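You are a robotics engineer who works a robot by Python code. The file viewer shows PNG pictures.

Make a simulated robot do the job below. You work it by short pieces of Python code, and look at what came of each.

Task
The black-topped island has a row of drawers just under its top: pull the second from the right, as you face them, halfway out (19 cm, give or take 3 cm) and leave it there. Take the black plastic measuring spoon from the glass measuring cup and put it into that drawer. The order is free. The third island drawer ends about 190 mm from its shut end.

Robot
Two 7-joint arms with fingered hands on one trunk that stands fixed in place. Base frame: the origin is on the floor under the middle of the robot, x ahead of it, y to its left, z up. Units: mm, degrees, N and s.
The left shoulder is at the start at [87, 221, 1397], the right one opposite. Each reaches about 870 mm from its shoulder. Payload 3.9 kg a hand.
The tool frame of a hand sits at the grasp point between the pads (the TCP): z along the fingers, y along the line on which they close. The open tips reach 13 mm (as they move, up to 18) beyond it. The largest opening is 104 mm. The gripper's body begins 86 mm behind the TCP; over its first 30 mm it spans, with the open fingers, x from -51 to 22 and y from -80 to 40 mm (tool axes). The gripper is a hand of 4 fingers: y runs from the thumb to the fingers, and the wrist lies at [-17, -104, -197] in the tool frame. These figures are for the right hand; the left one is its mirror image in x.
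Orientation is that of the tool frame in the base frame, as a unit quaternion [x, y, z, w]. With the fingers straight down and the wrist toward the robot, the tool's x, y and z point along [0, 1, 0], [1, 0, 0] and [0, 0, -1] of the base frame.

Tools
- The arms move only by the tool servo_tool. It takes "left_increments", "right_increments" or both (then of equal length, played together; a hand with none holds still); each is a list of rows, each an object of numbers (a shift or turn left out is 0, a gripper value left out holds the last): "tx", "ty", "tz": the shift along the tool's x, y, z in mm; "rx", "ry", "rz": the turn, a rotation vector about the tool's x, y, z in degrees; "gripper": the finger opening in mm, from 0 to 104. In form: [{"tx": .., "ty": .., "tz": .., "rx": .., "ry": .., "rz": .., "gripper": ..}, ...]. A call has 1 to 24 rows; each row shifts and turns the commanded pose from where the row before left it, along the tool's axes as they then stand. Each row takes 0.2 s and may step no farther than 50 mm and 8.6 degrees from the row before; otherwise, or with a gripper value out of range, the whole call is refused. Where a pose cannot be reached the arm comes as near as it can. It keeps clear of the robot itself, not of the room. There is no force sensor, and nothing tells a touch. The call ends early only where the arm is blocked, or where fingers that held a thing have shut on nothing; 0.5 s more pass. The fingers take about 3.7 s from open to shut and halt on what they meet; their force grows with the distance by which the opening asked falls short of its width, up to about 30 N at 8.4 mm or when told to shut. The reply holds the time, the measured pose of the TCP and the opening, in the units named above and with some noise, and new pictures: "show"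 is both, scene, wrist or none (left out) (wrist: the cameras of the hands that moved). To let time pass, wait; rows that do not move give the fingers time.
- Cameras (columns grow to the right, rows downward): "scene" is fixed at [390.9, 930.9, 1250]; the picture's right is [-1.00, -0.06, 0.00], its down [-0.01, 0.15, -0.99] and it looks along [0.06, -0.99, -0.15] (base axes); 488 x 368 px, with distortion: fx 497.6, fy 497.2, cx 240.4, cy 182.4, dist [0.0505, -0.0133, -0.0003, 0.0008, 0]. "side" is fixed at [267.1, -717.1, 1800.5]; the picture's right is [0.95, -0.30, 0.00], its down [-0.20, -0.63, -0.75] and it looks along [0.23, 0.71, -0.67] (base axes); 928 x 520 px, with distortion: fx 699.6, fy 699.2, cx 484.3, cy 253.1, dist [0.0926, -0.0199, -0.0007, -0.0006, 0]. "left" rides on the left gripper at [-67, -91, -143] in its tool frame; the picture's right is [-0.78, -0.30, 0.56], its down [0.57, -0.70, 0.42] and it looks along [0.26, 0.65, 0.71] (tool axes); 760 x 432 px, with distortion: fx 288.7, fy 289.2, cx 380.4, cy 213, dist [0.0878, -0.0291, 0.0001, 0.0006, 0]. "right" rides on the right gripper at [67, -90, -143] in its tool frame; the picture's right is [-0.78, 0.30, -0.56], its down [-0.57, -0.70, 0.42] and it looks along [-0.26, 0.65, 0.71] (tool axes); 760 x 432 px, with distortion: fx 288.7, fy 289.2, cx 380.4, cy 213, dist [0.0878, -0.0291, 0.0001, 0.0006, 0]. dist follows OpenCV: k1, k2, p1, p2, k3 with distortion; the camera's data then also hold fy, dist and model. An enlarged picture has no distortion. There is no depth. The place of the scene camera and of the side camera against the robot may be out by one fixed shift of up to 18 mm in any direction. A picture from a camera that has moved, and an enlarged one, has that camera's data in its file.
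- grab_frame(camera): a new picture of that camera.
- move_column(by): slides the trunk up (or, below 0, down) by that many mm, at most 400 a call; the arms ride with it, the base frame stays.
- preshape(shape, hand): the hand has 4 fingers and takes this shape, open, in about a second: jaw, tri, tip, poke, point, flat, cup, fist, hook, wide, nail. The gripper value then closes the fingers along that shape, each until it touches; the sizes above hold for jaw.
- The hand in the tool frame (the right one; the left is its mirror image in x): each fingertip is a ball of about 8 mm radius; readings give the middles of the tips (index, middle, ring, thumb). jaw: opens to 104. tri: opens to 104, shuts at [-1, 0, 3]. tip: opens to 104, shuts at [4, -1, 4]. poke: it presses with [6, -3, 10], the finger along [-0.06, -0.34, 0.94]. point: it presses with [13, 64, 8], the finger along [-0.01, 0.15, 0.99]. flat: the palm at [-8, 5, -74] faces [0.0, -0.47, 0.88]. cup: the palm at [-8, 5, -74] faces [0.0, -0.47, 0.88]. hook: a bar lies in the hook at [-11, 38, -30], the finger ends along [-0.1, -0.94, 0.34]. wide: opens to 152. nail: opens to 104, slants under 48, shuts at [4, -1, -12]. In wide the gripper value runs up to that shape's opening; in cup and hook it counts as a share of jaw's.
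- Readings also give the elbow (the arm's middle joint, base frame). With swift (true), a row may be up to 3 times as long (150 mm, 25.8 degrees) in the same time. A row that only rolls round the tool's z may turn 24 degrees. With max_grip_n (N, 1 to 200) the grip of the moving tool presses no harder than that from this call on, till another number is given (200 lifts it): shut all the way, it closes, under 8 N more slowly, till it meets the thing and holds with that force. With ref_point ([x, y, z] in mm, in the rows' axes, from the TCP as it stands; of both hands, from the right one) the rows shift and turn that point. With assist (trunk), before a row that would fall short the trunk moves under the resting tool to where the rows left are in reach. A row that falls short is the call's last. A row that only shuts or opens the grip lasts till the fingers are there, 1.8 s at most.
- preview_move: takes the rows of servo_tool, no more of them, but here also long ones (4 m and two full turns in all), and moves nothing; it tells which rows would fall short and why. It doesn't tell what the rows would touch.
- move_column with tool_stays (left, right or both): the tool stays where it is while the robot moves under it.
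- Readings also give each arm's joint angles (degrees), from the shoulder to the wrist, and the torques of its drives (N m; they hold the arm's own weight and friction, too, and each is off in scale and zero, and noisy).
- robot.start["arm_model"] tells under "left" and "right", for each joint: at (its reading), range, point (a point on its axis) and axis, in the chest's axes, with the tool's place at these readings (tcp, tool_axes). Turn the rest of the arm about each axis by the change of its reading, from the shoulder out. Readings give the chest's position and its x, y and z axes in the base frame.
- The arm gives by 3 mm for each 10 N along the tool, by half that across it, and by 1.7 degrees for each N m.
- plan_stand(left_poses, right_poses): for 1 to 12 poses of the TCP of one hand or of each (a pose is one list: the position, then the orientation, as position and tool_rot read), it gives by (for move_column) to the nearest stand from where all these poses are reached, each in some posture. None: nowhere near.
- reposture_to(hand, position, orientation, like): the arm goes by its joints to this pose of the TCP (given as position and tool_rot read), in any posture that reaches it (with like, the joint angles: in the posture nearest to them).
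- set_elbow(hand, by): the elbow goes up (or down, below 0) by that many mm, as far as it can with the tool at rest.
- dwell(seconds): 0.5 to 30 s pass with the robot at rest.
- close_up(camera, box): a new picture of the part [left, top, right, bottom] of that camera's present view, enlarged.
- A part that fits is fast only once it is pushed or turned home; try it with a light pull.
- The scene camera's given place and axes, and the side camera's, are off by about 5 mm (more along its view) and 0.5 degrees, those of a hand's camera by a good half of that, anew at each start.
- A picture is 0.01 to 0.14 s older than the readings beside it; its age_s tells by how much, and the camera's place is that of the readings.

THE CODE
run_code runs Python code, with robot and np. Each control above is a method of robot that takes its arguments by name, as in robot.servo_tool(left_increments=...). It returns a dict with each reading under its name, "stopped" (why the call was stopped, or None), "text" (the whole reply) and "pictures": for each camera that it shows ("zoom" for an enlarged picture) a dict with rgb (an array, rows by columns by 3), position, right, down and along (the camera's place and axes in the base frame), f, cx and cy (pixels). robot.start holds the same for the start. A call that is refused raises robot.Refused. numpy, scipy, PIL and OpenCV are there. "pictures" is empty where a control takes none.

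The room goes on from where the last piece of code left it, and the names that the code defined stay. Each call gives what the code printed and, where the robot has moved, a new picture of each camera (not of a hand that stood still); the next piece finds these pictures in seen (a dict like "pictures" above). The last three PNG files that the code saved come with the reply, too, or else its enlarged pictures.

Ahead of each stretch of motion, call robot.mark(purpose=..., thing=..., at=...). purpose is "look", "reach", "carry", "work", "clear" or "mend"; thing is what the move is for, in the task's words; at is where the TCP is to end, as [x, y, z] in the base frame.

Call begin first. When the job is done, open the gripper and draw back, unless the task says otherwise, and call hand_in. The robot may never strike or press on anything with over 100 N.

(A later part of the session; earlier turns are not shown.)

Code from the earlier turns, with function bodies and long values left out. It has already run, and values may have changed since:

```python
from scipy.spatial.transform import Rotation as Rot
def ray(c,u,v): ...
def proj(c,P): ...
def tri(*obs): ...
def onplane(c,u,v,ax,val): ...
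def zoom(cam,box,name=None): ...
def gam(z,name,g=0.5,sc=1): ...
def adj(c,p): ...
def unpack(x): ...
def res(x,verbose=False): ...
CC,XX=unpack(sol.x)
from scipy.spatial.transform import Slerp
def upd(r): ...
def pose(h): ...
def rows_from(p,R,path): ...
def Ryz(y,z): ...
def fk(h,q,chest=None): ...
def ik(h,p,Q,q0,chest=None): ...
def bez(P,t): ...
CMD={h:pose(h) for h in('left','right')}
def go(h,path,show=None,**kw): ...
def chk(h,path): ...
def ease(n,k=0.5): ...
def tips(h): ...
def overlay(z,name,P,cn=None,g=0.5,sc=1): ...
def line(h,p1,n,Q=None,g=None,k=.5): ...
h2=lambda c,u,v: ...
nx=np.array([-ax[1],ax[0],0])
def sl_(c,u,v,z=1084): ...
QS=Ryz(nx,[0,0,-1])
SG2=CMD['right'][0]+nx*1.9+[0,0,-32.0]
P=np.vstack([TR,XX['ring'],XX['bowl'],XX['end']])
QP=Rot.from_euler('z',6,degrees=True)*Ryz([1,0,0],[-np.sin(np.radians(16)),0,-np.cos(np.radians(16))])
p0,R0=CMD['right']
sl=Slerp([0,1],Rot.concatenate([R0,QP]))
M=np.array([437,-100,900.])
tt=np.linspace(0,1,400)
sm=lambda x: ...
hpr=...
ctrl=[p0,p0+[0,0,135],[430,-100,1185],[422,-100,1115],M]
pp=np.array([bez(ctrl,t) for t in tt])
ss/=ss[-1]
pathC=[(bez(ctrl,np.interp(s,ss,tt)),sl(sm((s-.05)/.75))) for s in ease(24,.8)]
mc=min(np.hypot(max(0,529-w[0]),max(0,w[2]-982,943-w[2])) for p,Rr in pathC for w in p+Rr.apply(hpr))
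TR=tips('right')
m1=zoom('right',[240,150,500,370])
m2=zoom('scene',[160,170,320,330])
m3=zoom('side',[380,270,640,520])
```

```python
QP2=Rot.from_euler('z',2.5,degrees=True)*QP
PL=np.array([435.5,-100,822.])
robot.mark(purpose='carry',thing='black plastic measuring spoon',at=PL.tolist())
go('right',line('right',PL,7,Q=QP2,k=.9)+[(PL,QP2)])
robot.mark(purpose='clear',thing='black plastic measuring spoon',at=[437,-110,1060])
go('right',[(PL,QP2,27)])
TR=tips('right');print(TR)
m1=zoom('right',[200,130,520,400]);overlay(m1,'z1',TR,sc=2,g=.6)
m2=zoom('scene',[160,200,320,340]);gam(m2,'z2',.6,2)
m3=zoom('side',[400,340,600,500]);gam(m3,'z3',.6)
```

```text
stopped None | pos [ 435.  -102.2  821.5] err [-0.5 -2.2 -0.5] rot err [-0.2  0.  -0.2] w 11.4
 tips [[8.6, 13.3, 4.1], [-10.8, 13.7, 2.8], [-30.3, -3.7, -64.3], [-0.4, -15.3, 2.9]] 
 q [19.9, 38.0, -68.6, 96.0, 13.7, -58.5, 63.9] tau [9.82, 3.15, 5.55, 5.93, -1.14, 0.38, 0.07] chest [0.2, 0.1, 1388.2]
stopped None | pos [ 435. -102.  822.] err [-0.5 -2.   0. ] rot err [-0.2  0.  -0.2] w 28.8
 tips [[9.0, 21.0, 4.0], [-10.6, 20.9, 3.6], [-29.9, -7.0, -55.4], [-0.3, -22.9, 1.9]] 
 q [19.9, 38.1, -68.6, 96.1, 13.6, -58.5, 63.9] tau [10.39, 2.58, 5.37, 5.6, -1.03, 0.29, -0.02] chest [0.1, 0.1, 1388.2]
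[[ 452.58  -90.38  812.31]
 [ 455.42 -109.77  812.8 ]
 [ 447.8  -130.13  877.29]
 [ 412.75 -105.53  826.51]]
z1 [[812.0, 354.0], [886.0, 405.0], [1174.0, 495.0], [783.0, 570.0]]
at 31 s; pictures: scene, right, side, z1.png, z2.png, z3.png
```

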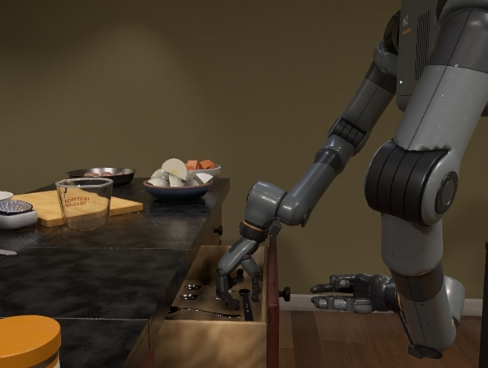

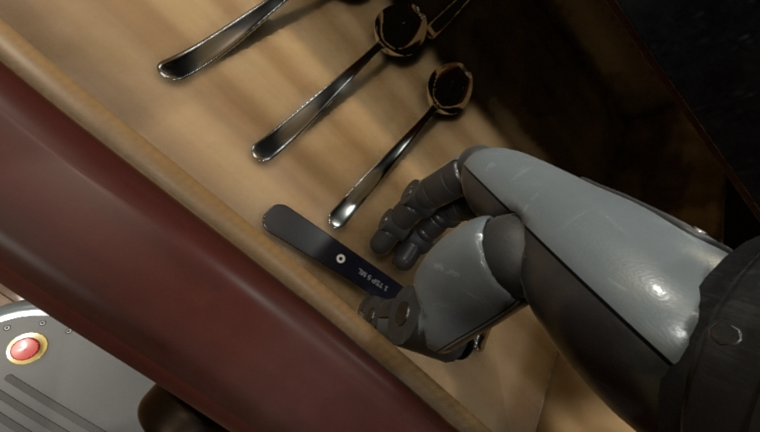

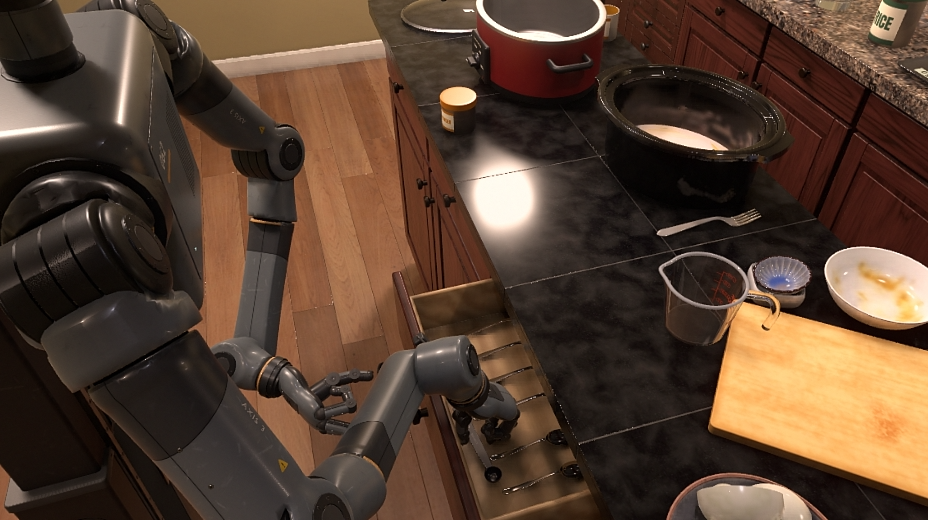

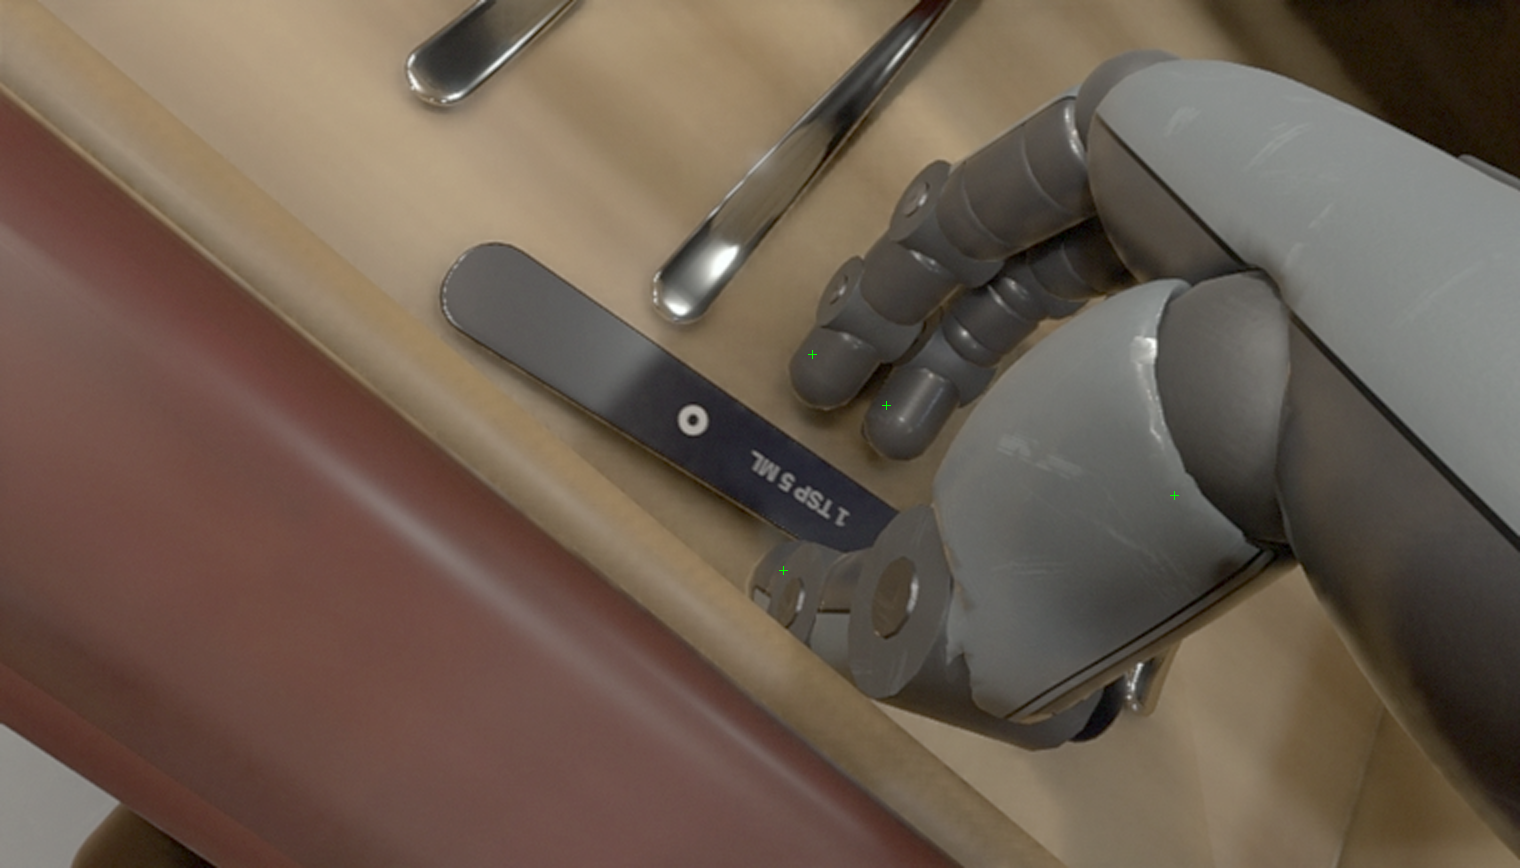

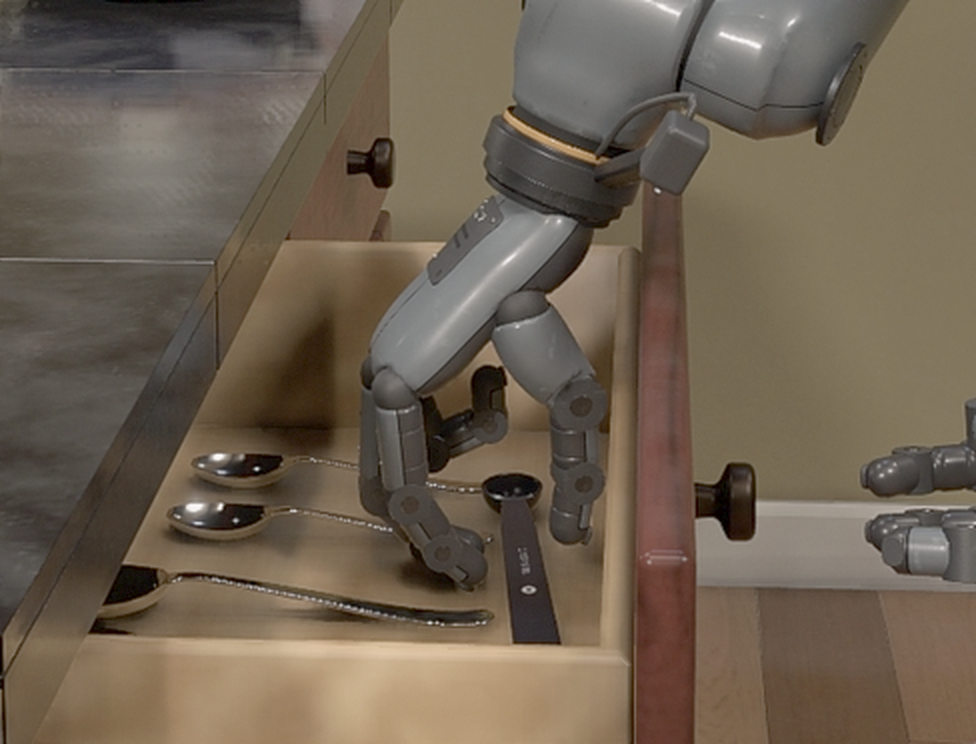

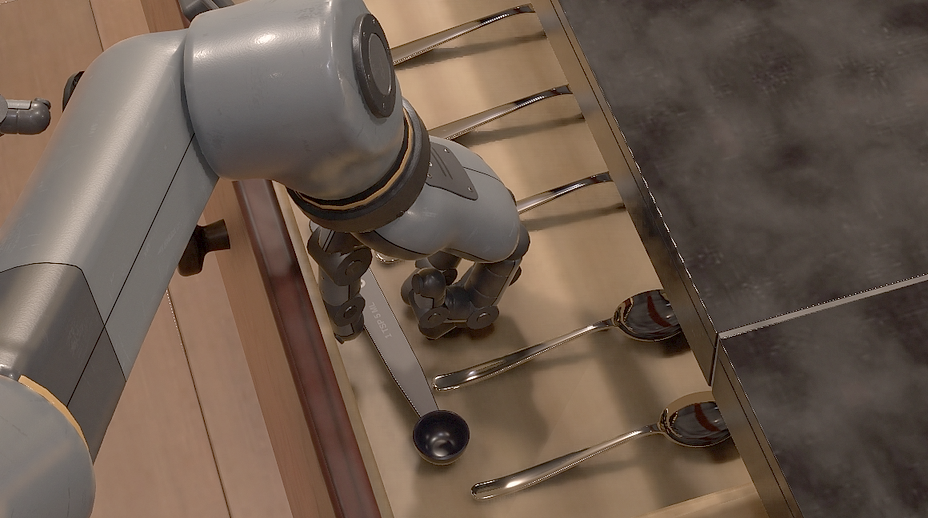

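```python
UP=np.array([430,-125,1100.])
pathU=[]
for t in ease(14,.8):
    p=bez([PL,[442,-100,900],[442,-100,1020],UP],t);pathU.append((p,QP2,None if p[2]<1020 else 65))
print([w[0].round(0).tolist() for w in pathU])
if chk('right',pathU):
    robot.mark(purpose='clear',thing='black plastic measuring spoon',at=UP.tolist())
    go('right',pathU)
f1=zoom('side',[380,270,660,520]);gam(f1,'z1',.6,2)
f2=zoom('scene',[140,215,320,368]);gam(f2,'z2',.6,2)
```

```text
[[436.0, -100.0, 828.0], [437.0, -100.0, 839.0], [438.0, -100.0, 854.0], [439.0, -100.0, 875.0], [439.0, -101.0, 901.0], [440.0, -102.0, 930.0], [440.0, -103.0, 960.0], [439.0, -105.0, 991.0], [438.0, -109.0, 1020.0], [436.0, -112.0, 1046.0], [434.0, -116.0, 1067.0], [432.0, -120.0, 1083.0], [431.0, -123.0, 1094.0], [430.0, -125.0, 1100.0]]
14 max step 30.9 0.0
every row is in reach
right fingertips at the last pose, as now bent (base frame): [[447.0, -114.0, 1090.0], [450.0, -133.0, 1090.0], [443.0, -154.0, 1155.0], [408.0, -129.0, 1104.0]]
stopped None | pos [ 428.9 -125.3 1099.6] err [-1.1 -0.3 -0.4] rot err [-0.1 -0.  -0. ] w 61.9
 tips [[10.8, 40.3, 3.7], [-11.1, 40.2, 3.9], [-29.8, -7.4, -53.9], [-1.0, -40.9, 1.6]] 
 q [27.5, 56.9, -45.7, 138.1, 41.2, -91.2, 62.5] tau [10.84, 5.21, 7.47, 3.62, -1.08, 0.31, 0.01] chest [0.1, 0.1, 1388.5]
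at 34 s; pictures: scene, right, side, z1.png, z2.png
```

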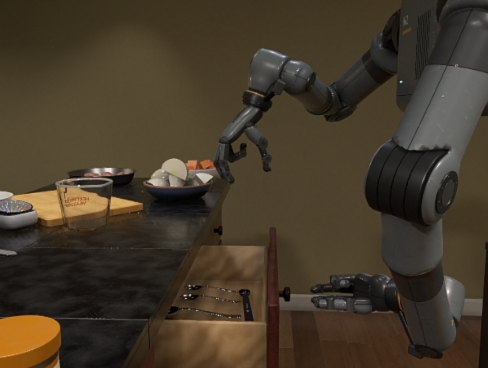

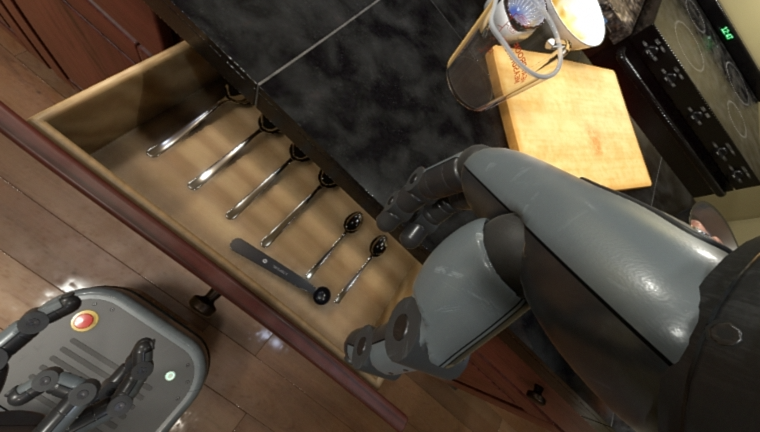

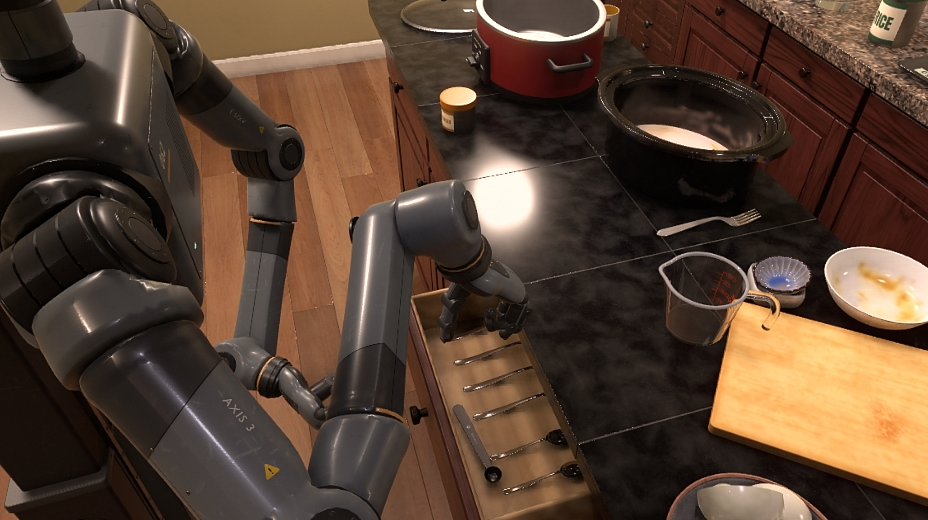

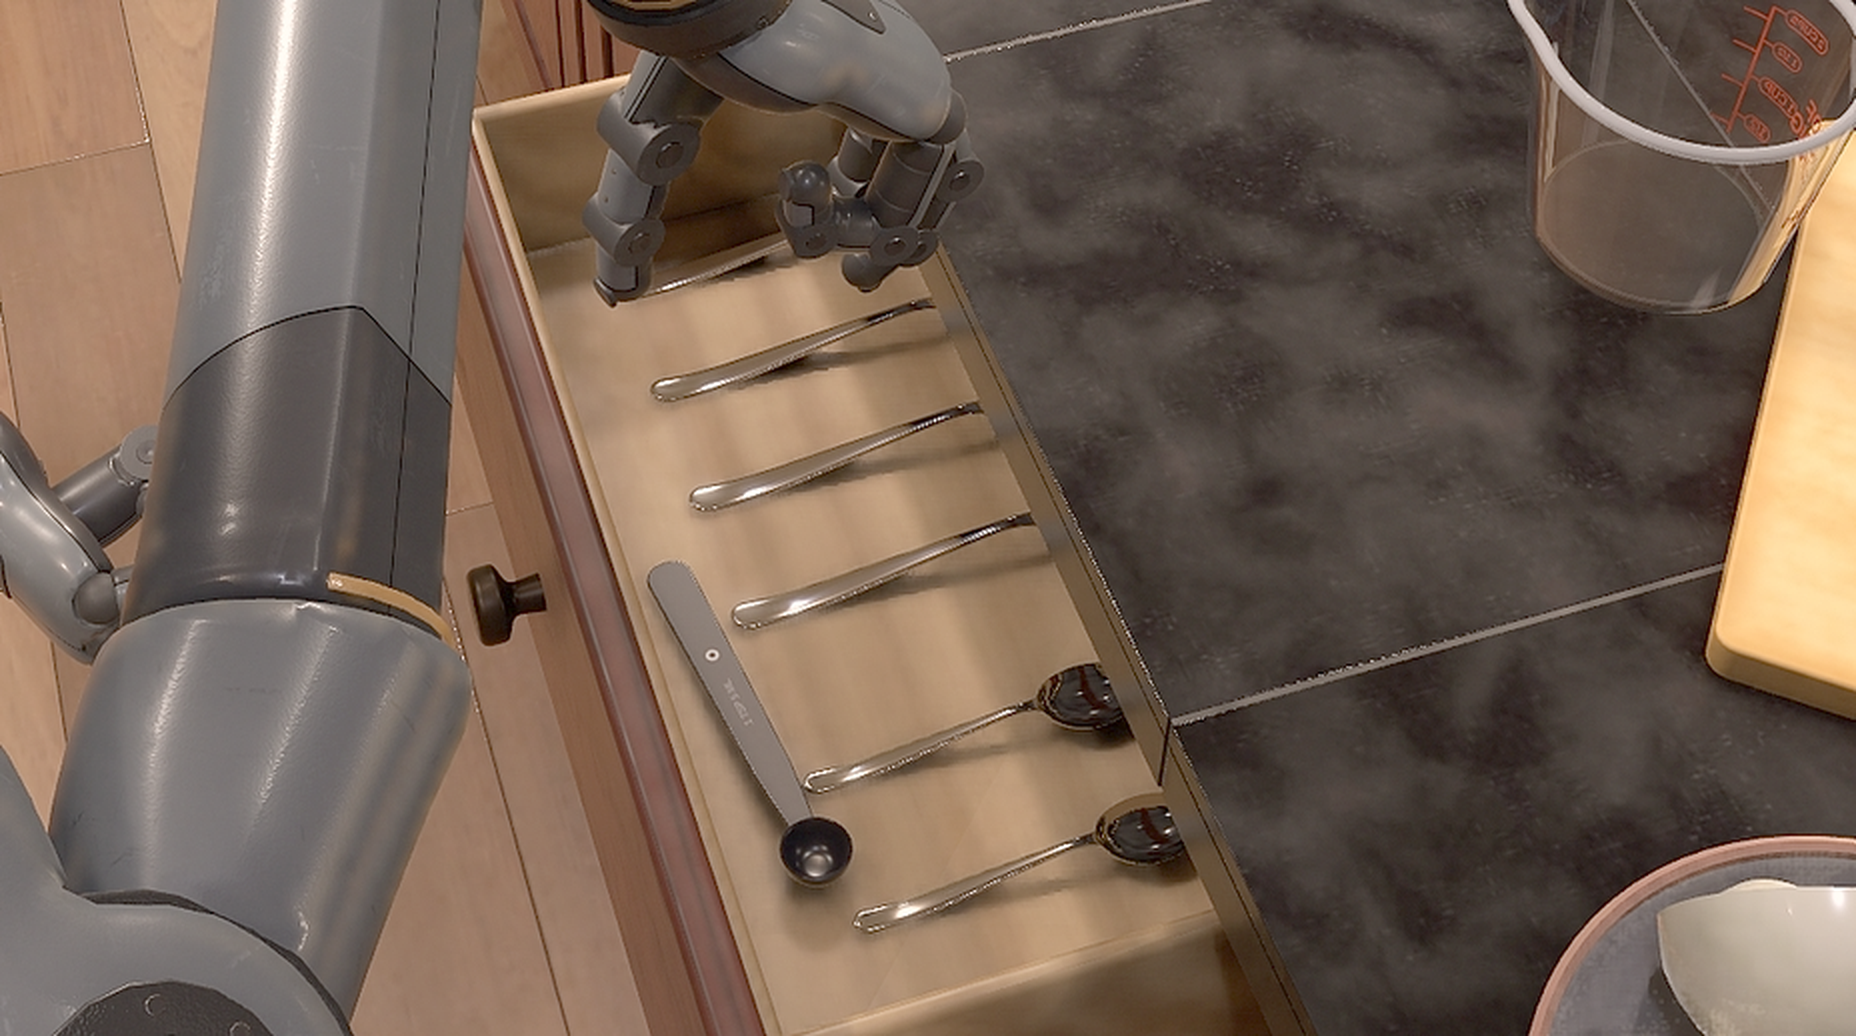

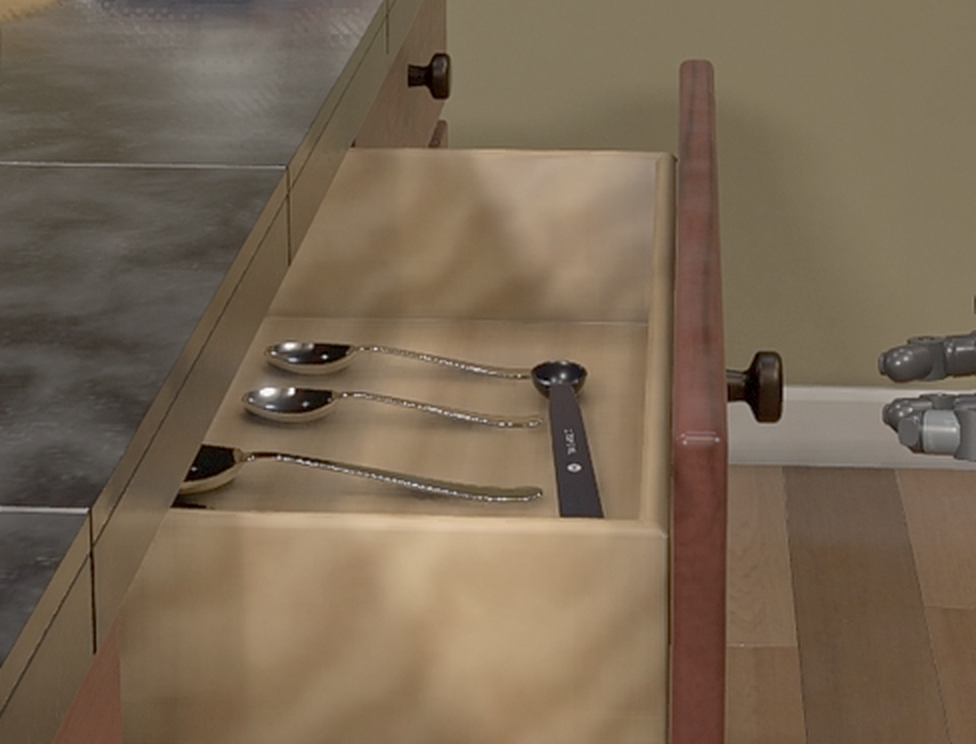

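```python
B2=np.array([245,60,890.])
pathB=line('left',B2,5,k=.8)
if chk('left',pathB):
    robot.mark(purpose='clear',thing='second drawer from the right',at=B2.tolist())
    go('left',pathB)
f2=zoom('scene',[140,215,320,368]);gam(f2,'z2',.6,2)
```

```text
5 max step 24.2 0.0
every row is in reach
left fingertips at the last pose, as now bent (base frame): [[249.0, 26.0, 874.0], [250.0, 23.0, 894.0], [193.0, 63.0, 924.0], [249.0, 98.0, 897.0]]
stopped None | pos [244.7  61.  892.5] err [-0.3  1.   2.5] rot err [ 0.1  0.2 -0.1] w 56.9
 tips [[-9.8, 37.2, 3.8], [11.3, 37.0, 3.5], [29.7, -7.3, -53.9], [0.3, -38.1, 3.8]] 
 q [26.7, 37.4, -125.8, 88.0, -84.7, -82.3, 41.0] tau [2.56, 1.58, -1.3, 3.47, -1.0, -0.76, -0.01] chest [-0.1, 0.2, 1387.7]
at 35 s; pictures: scene, left, side, z2.png
```

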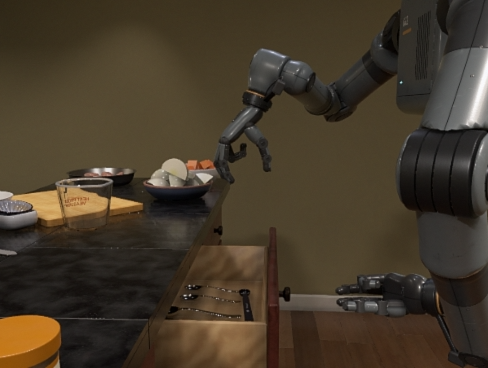

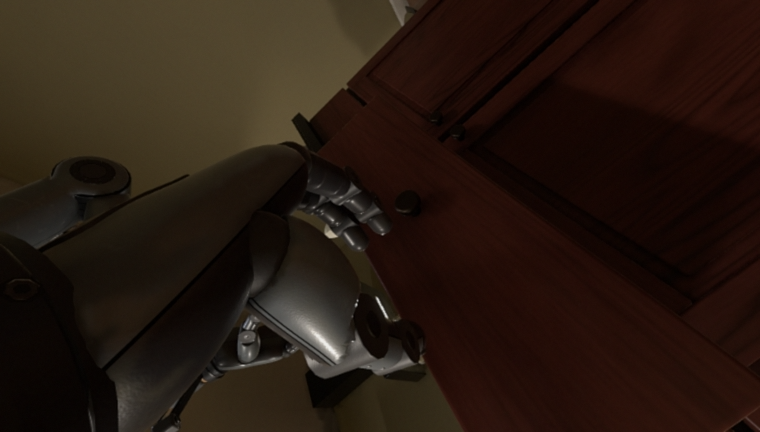

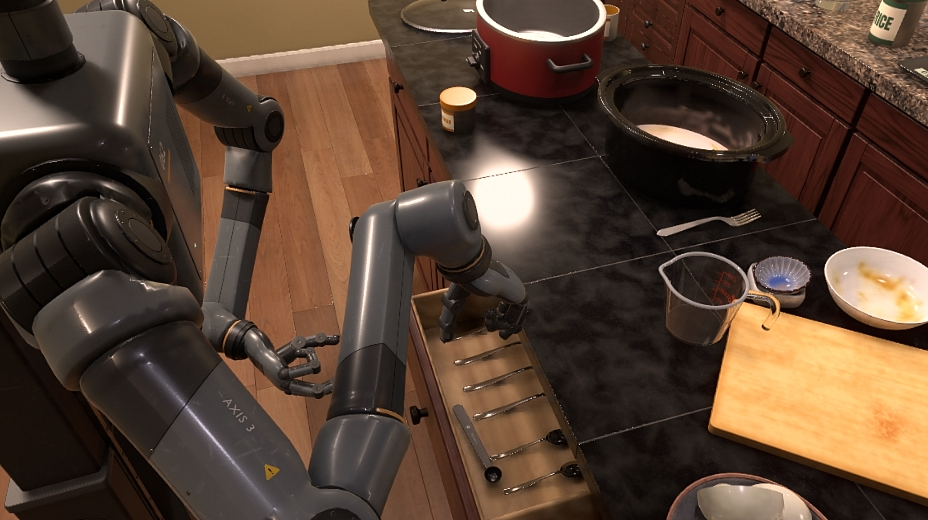

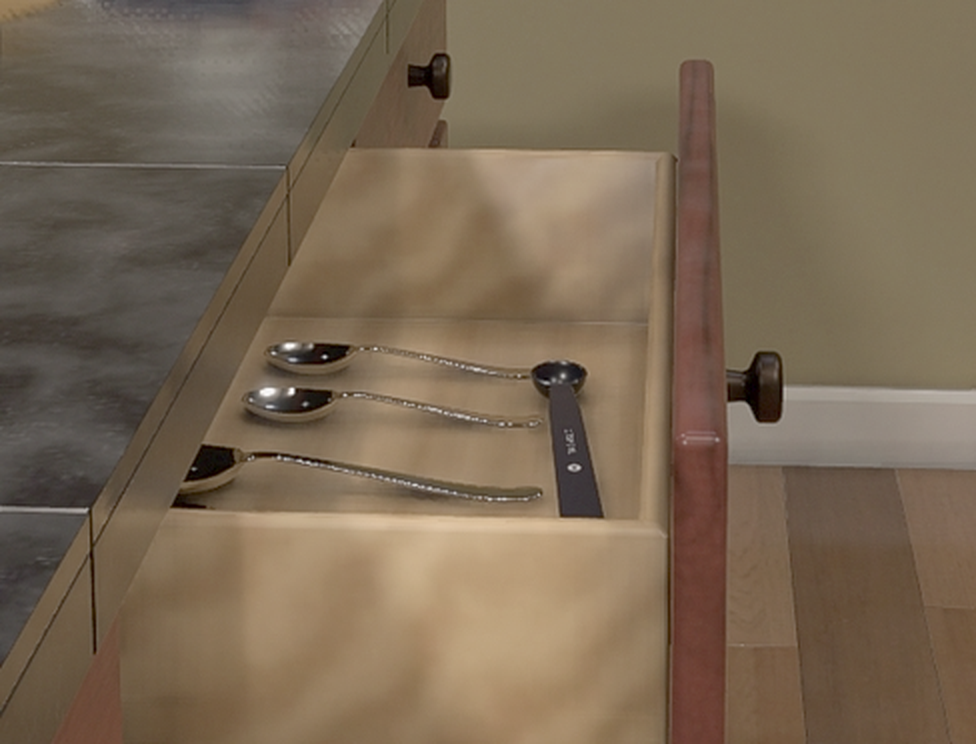

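Request:
hand_in()

```text
Handed in.
```

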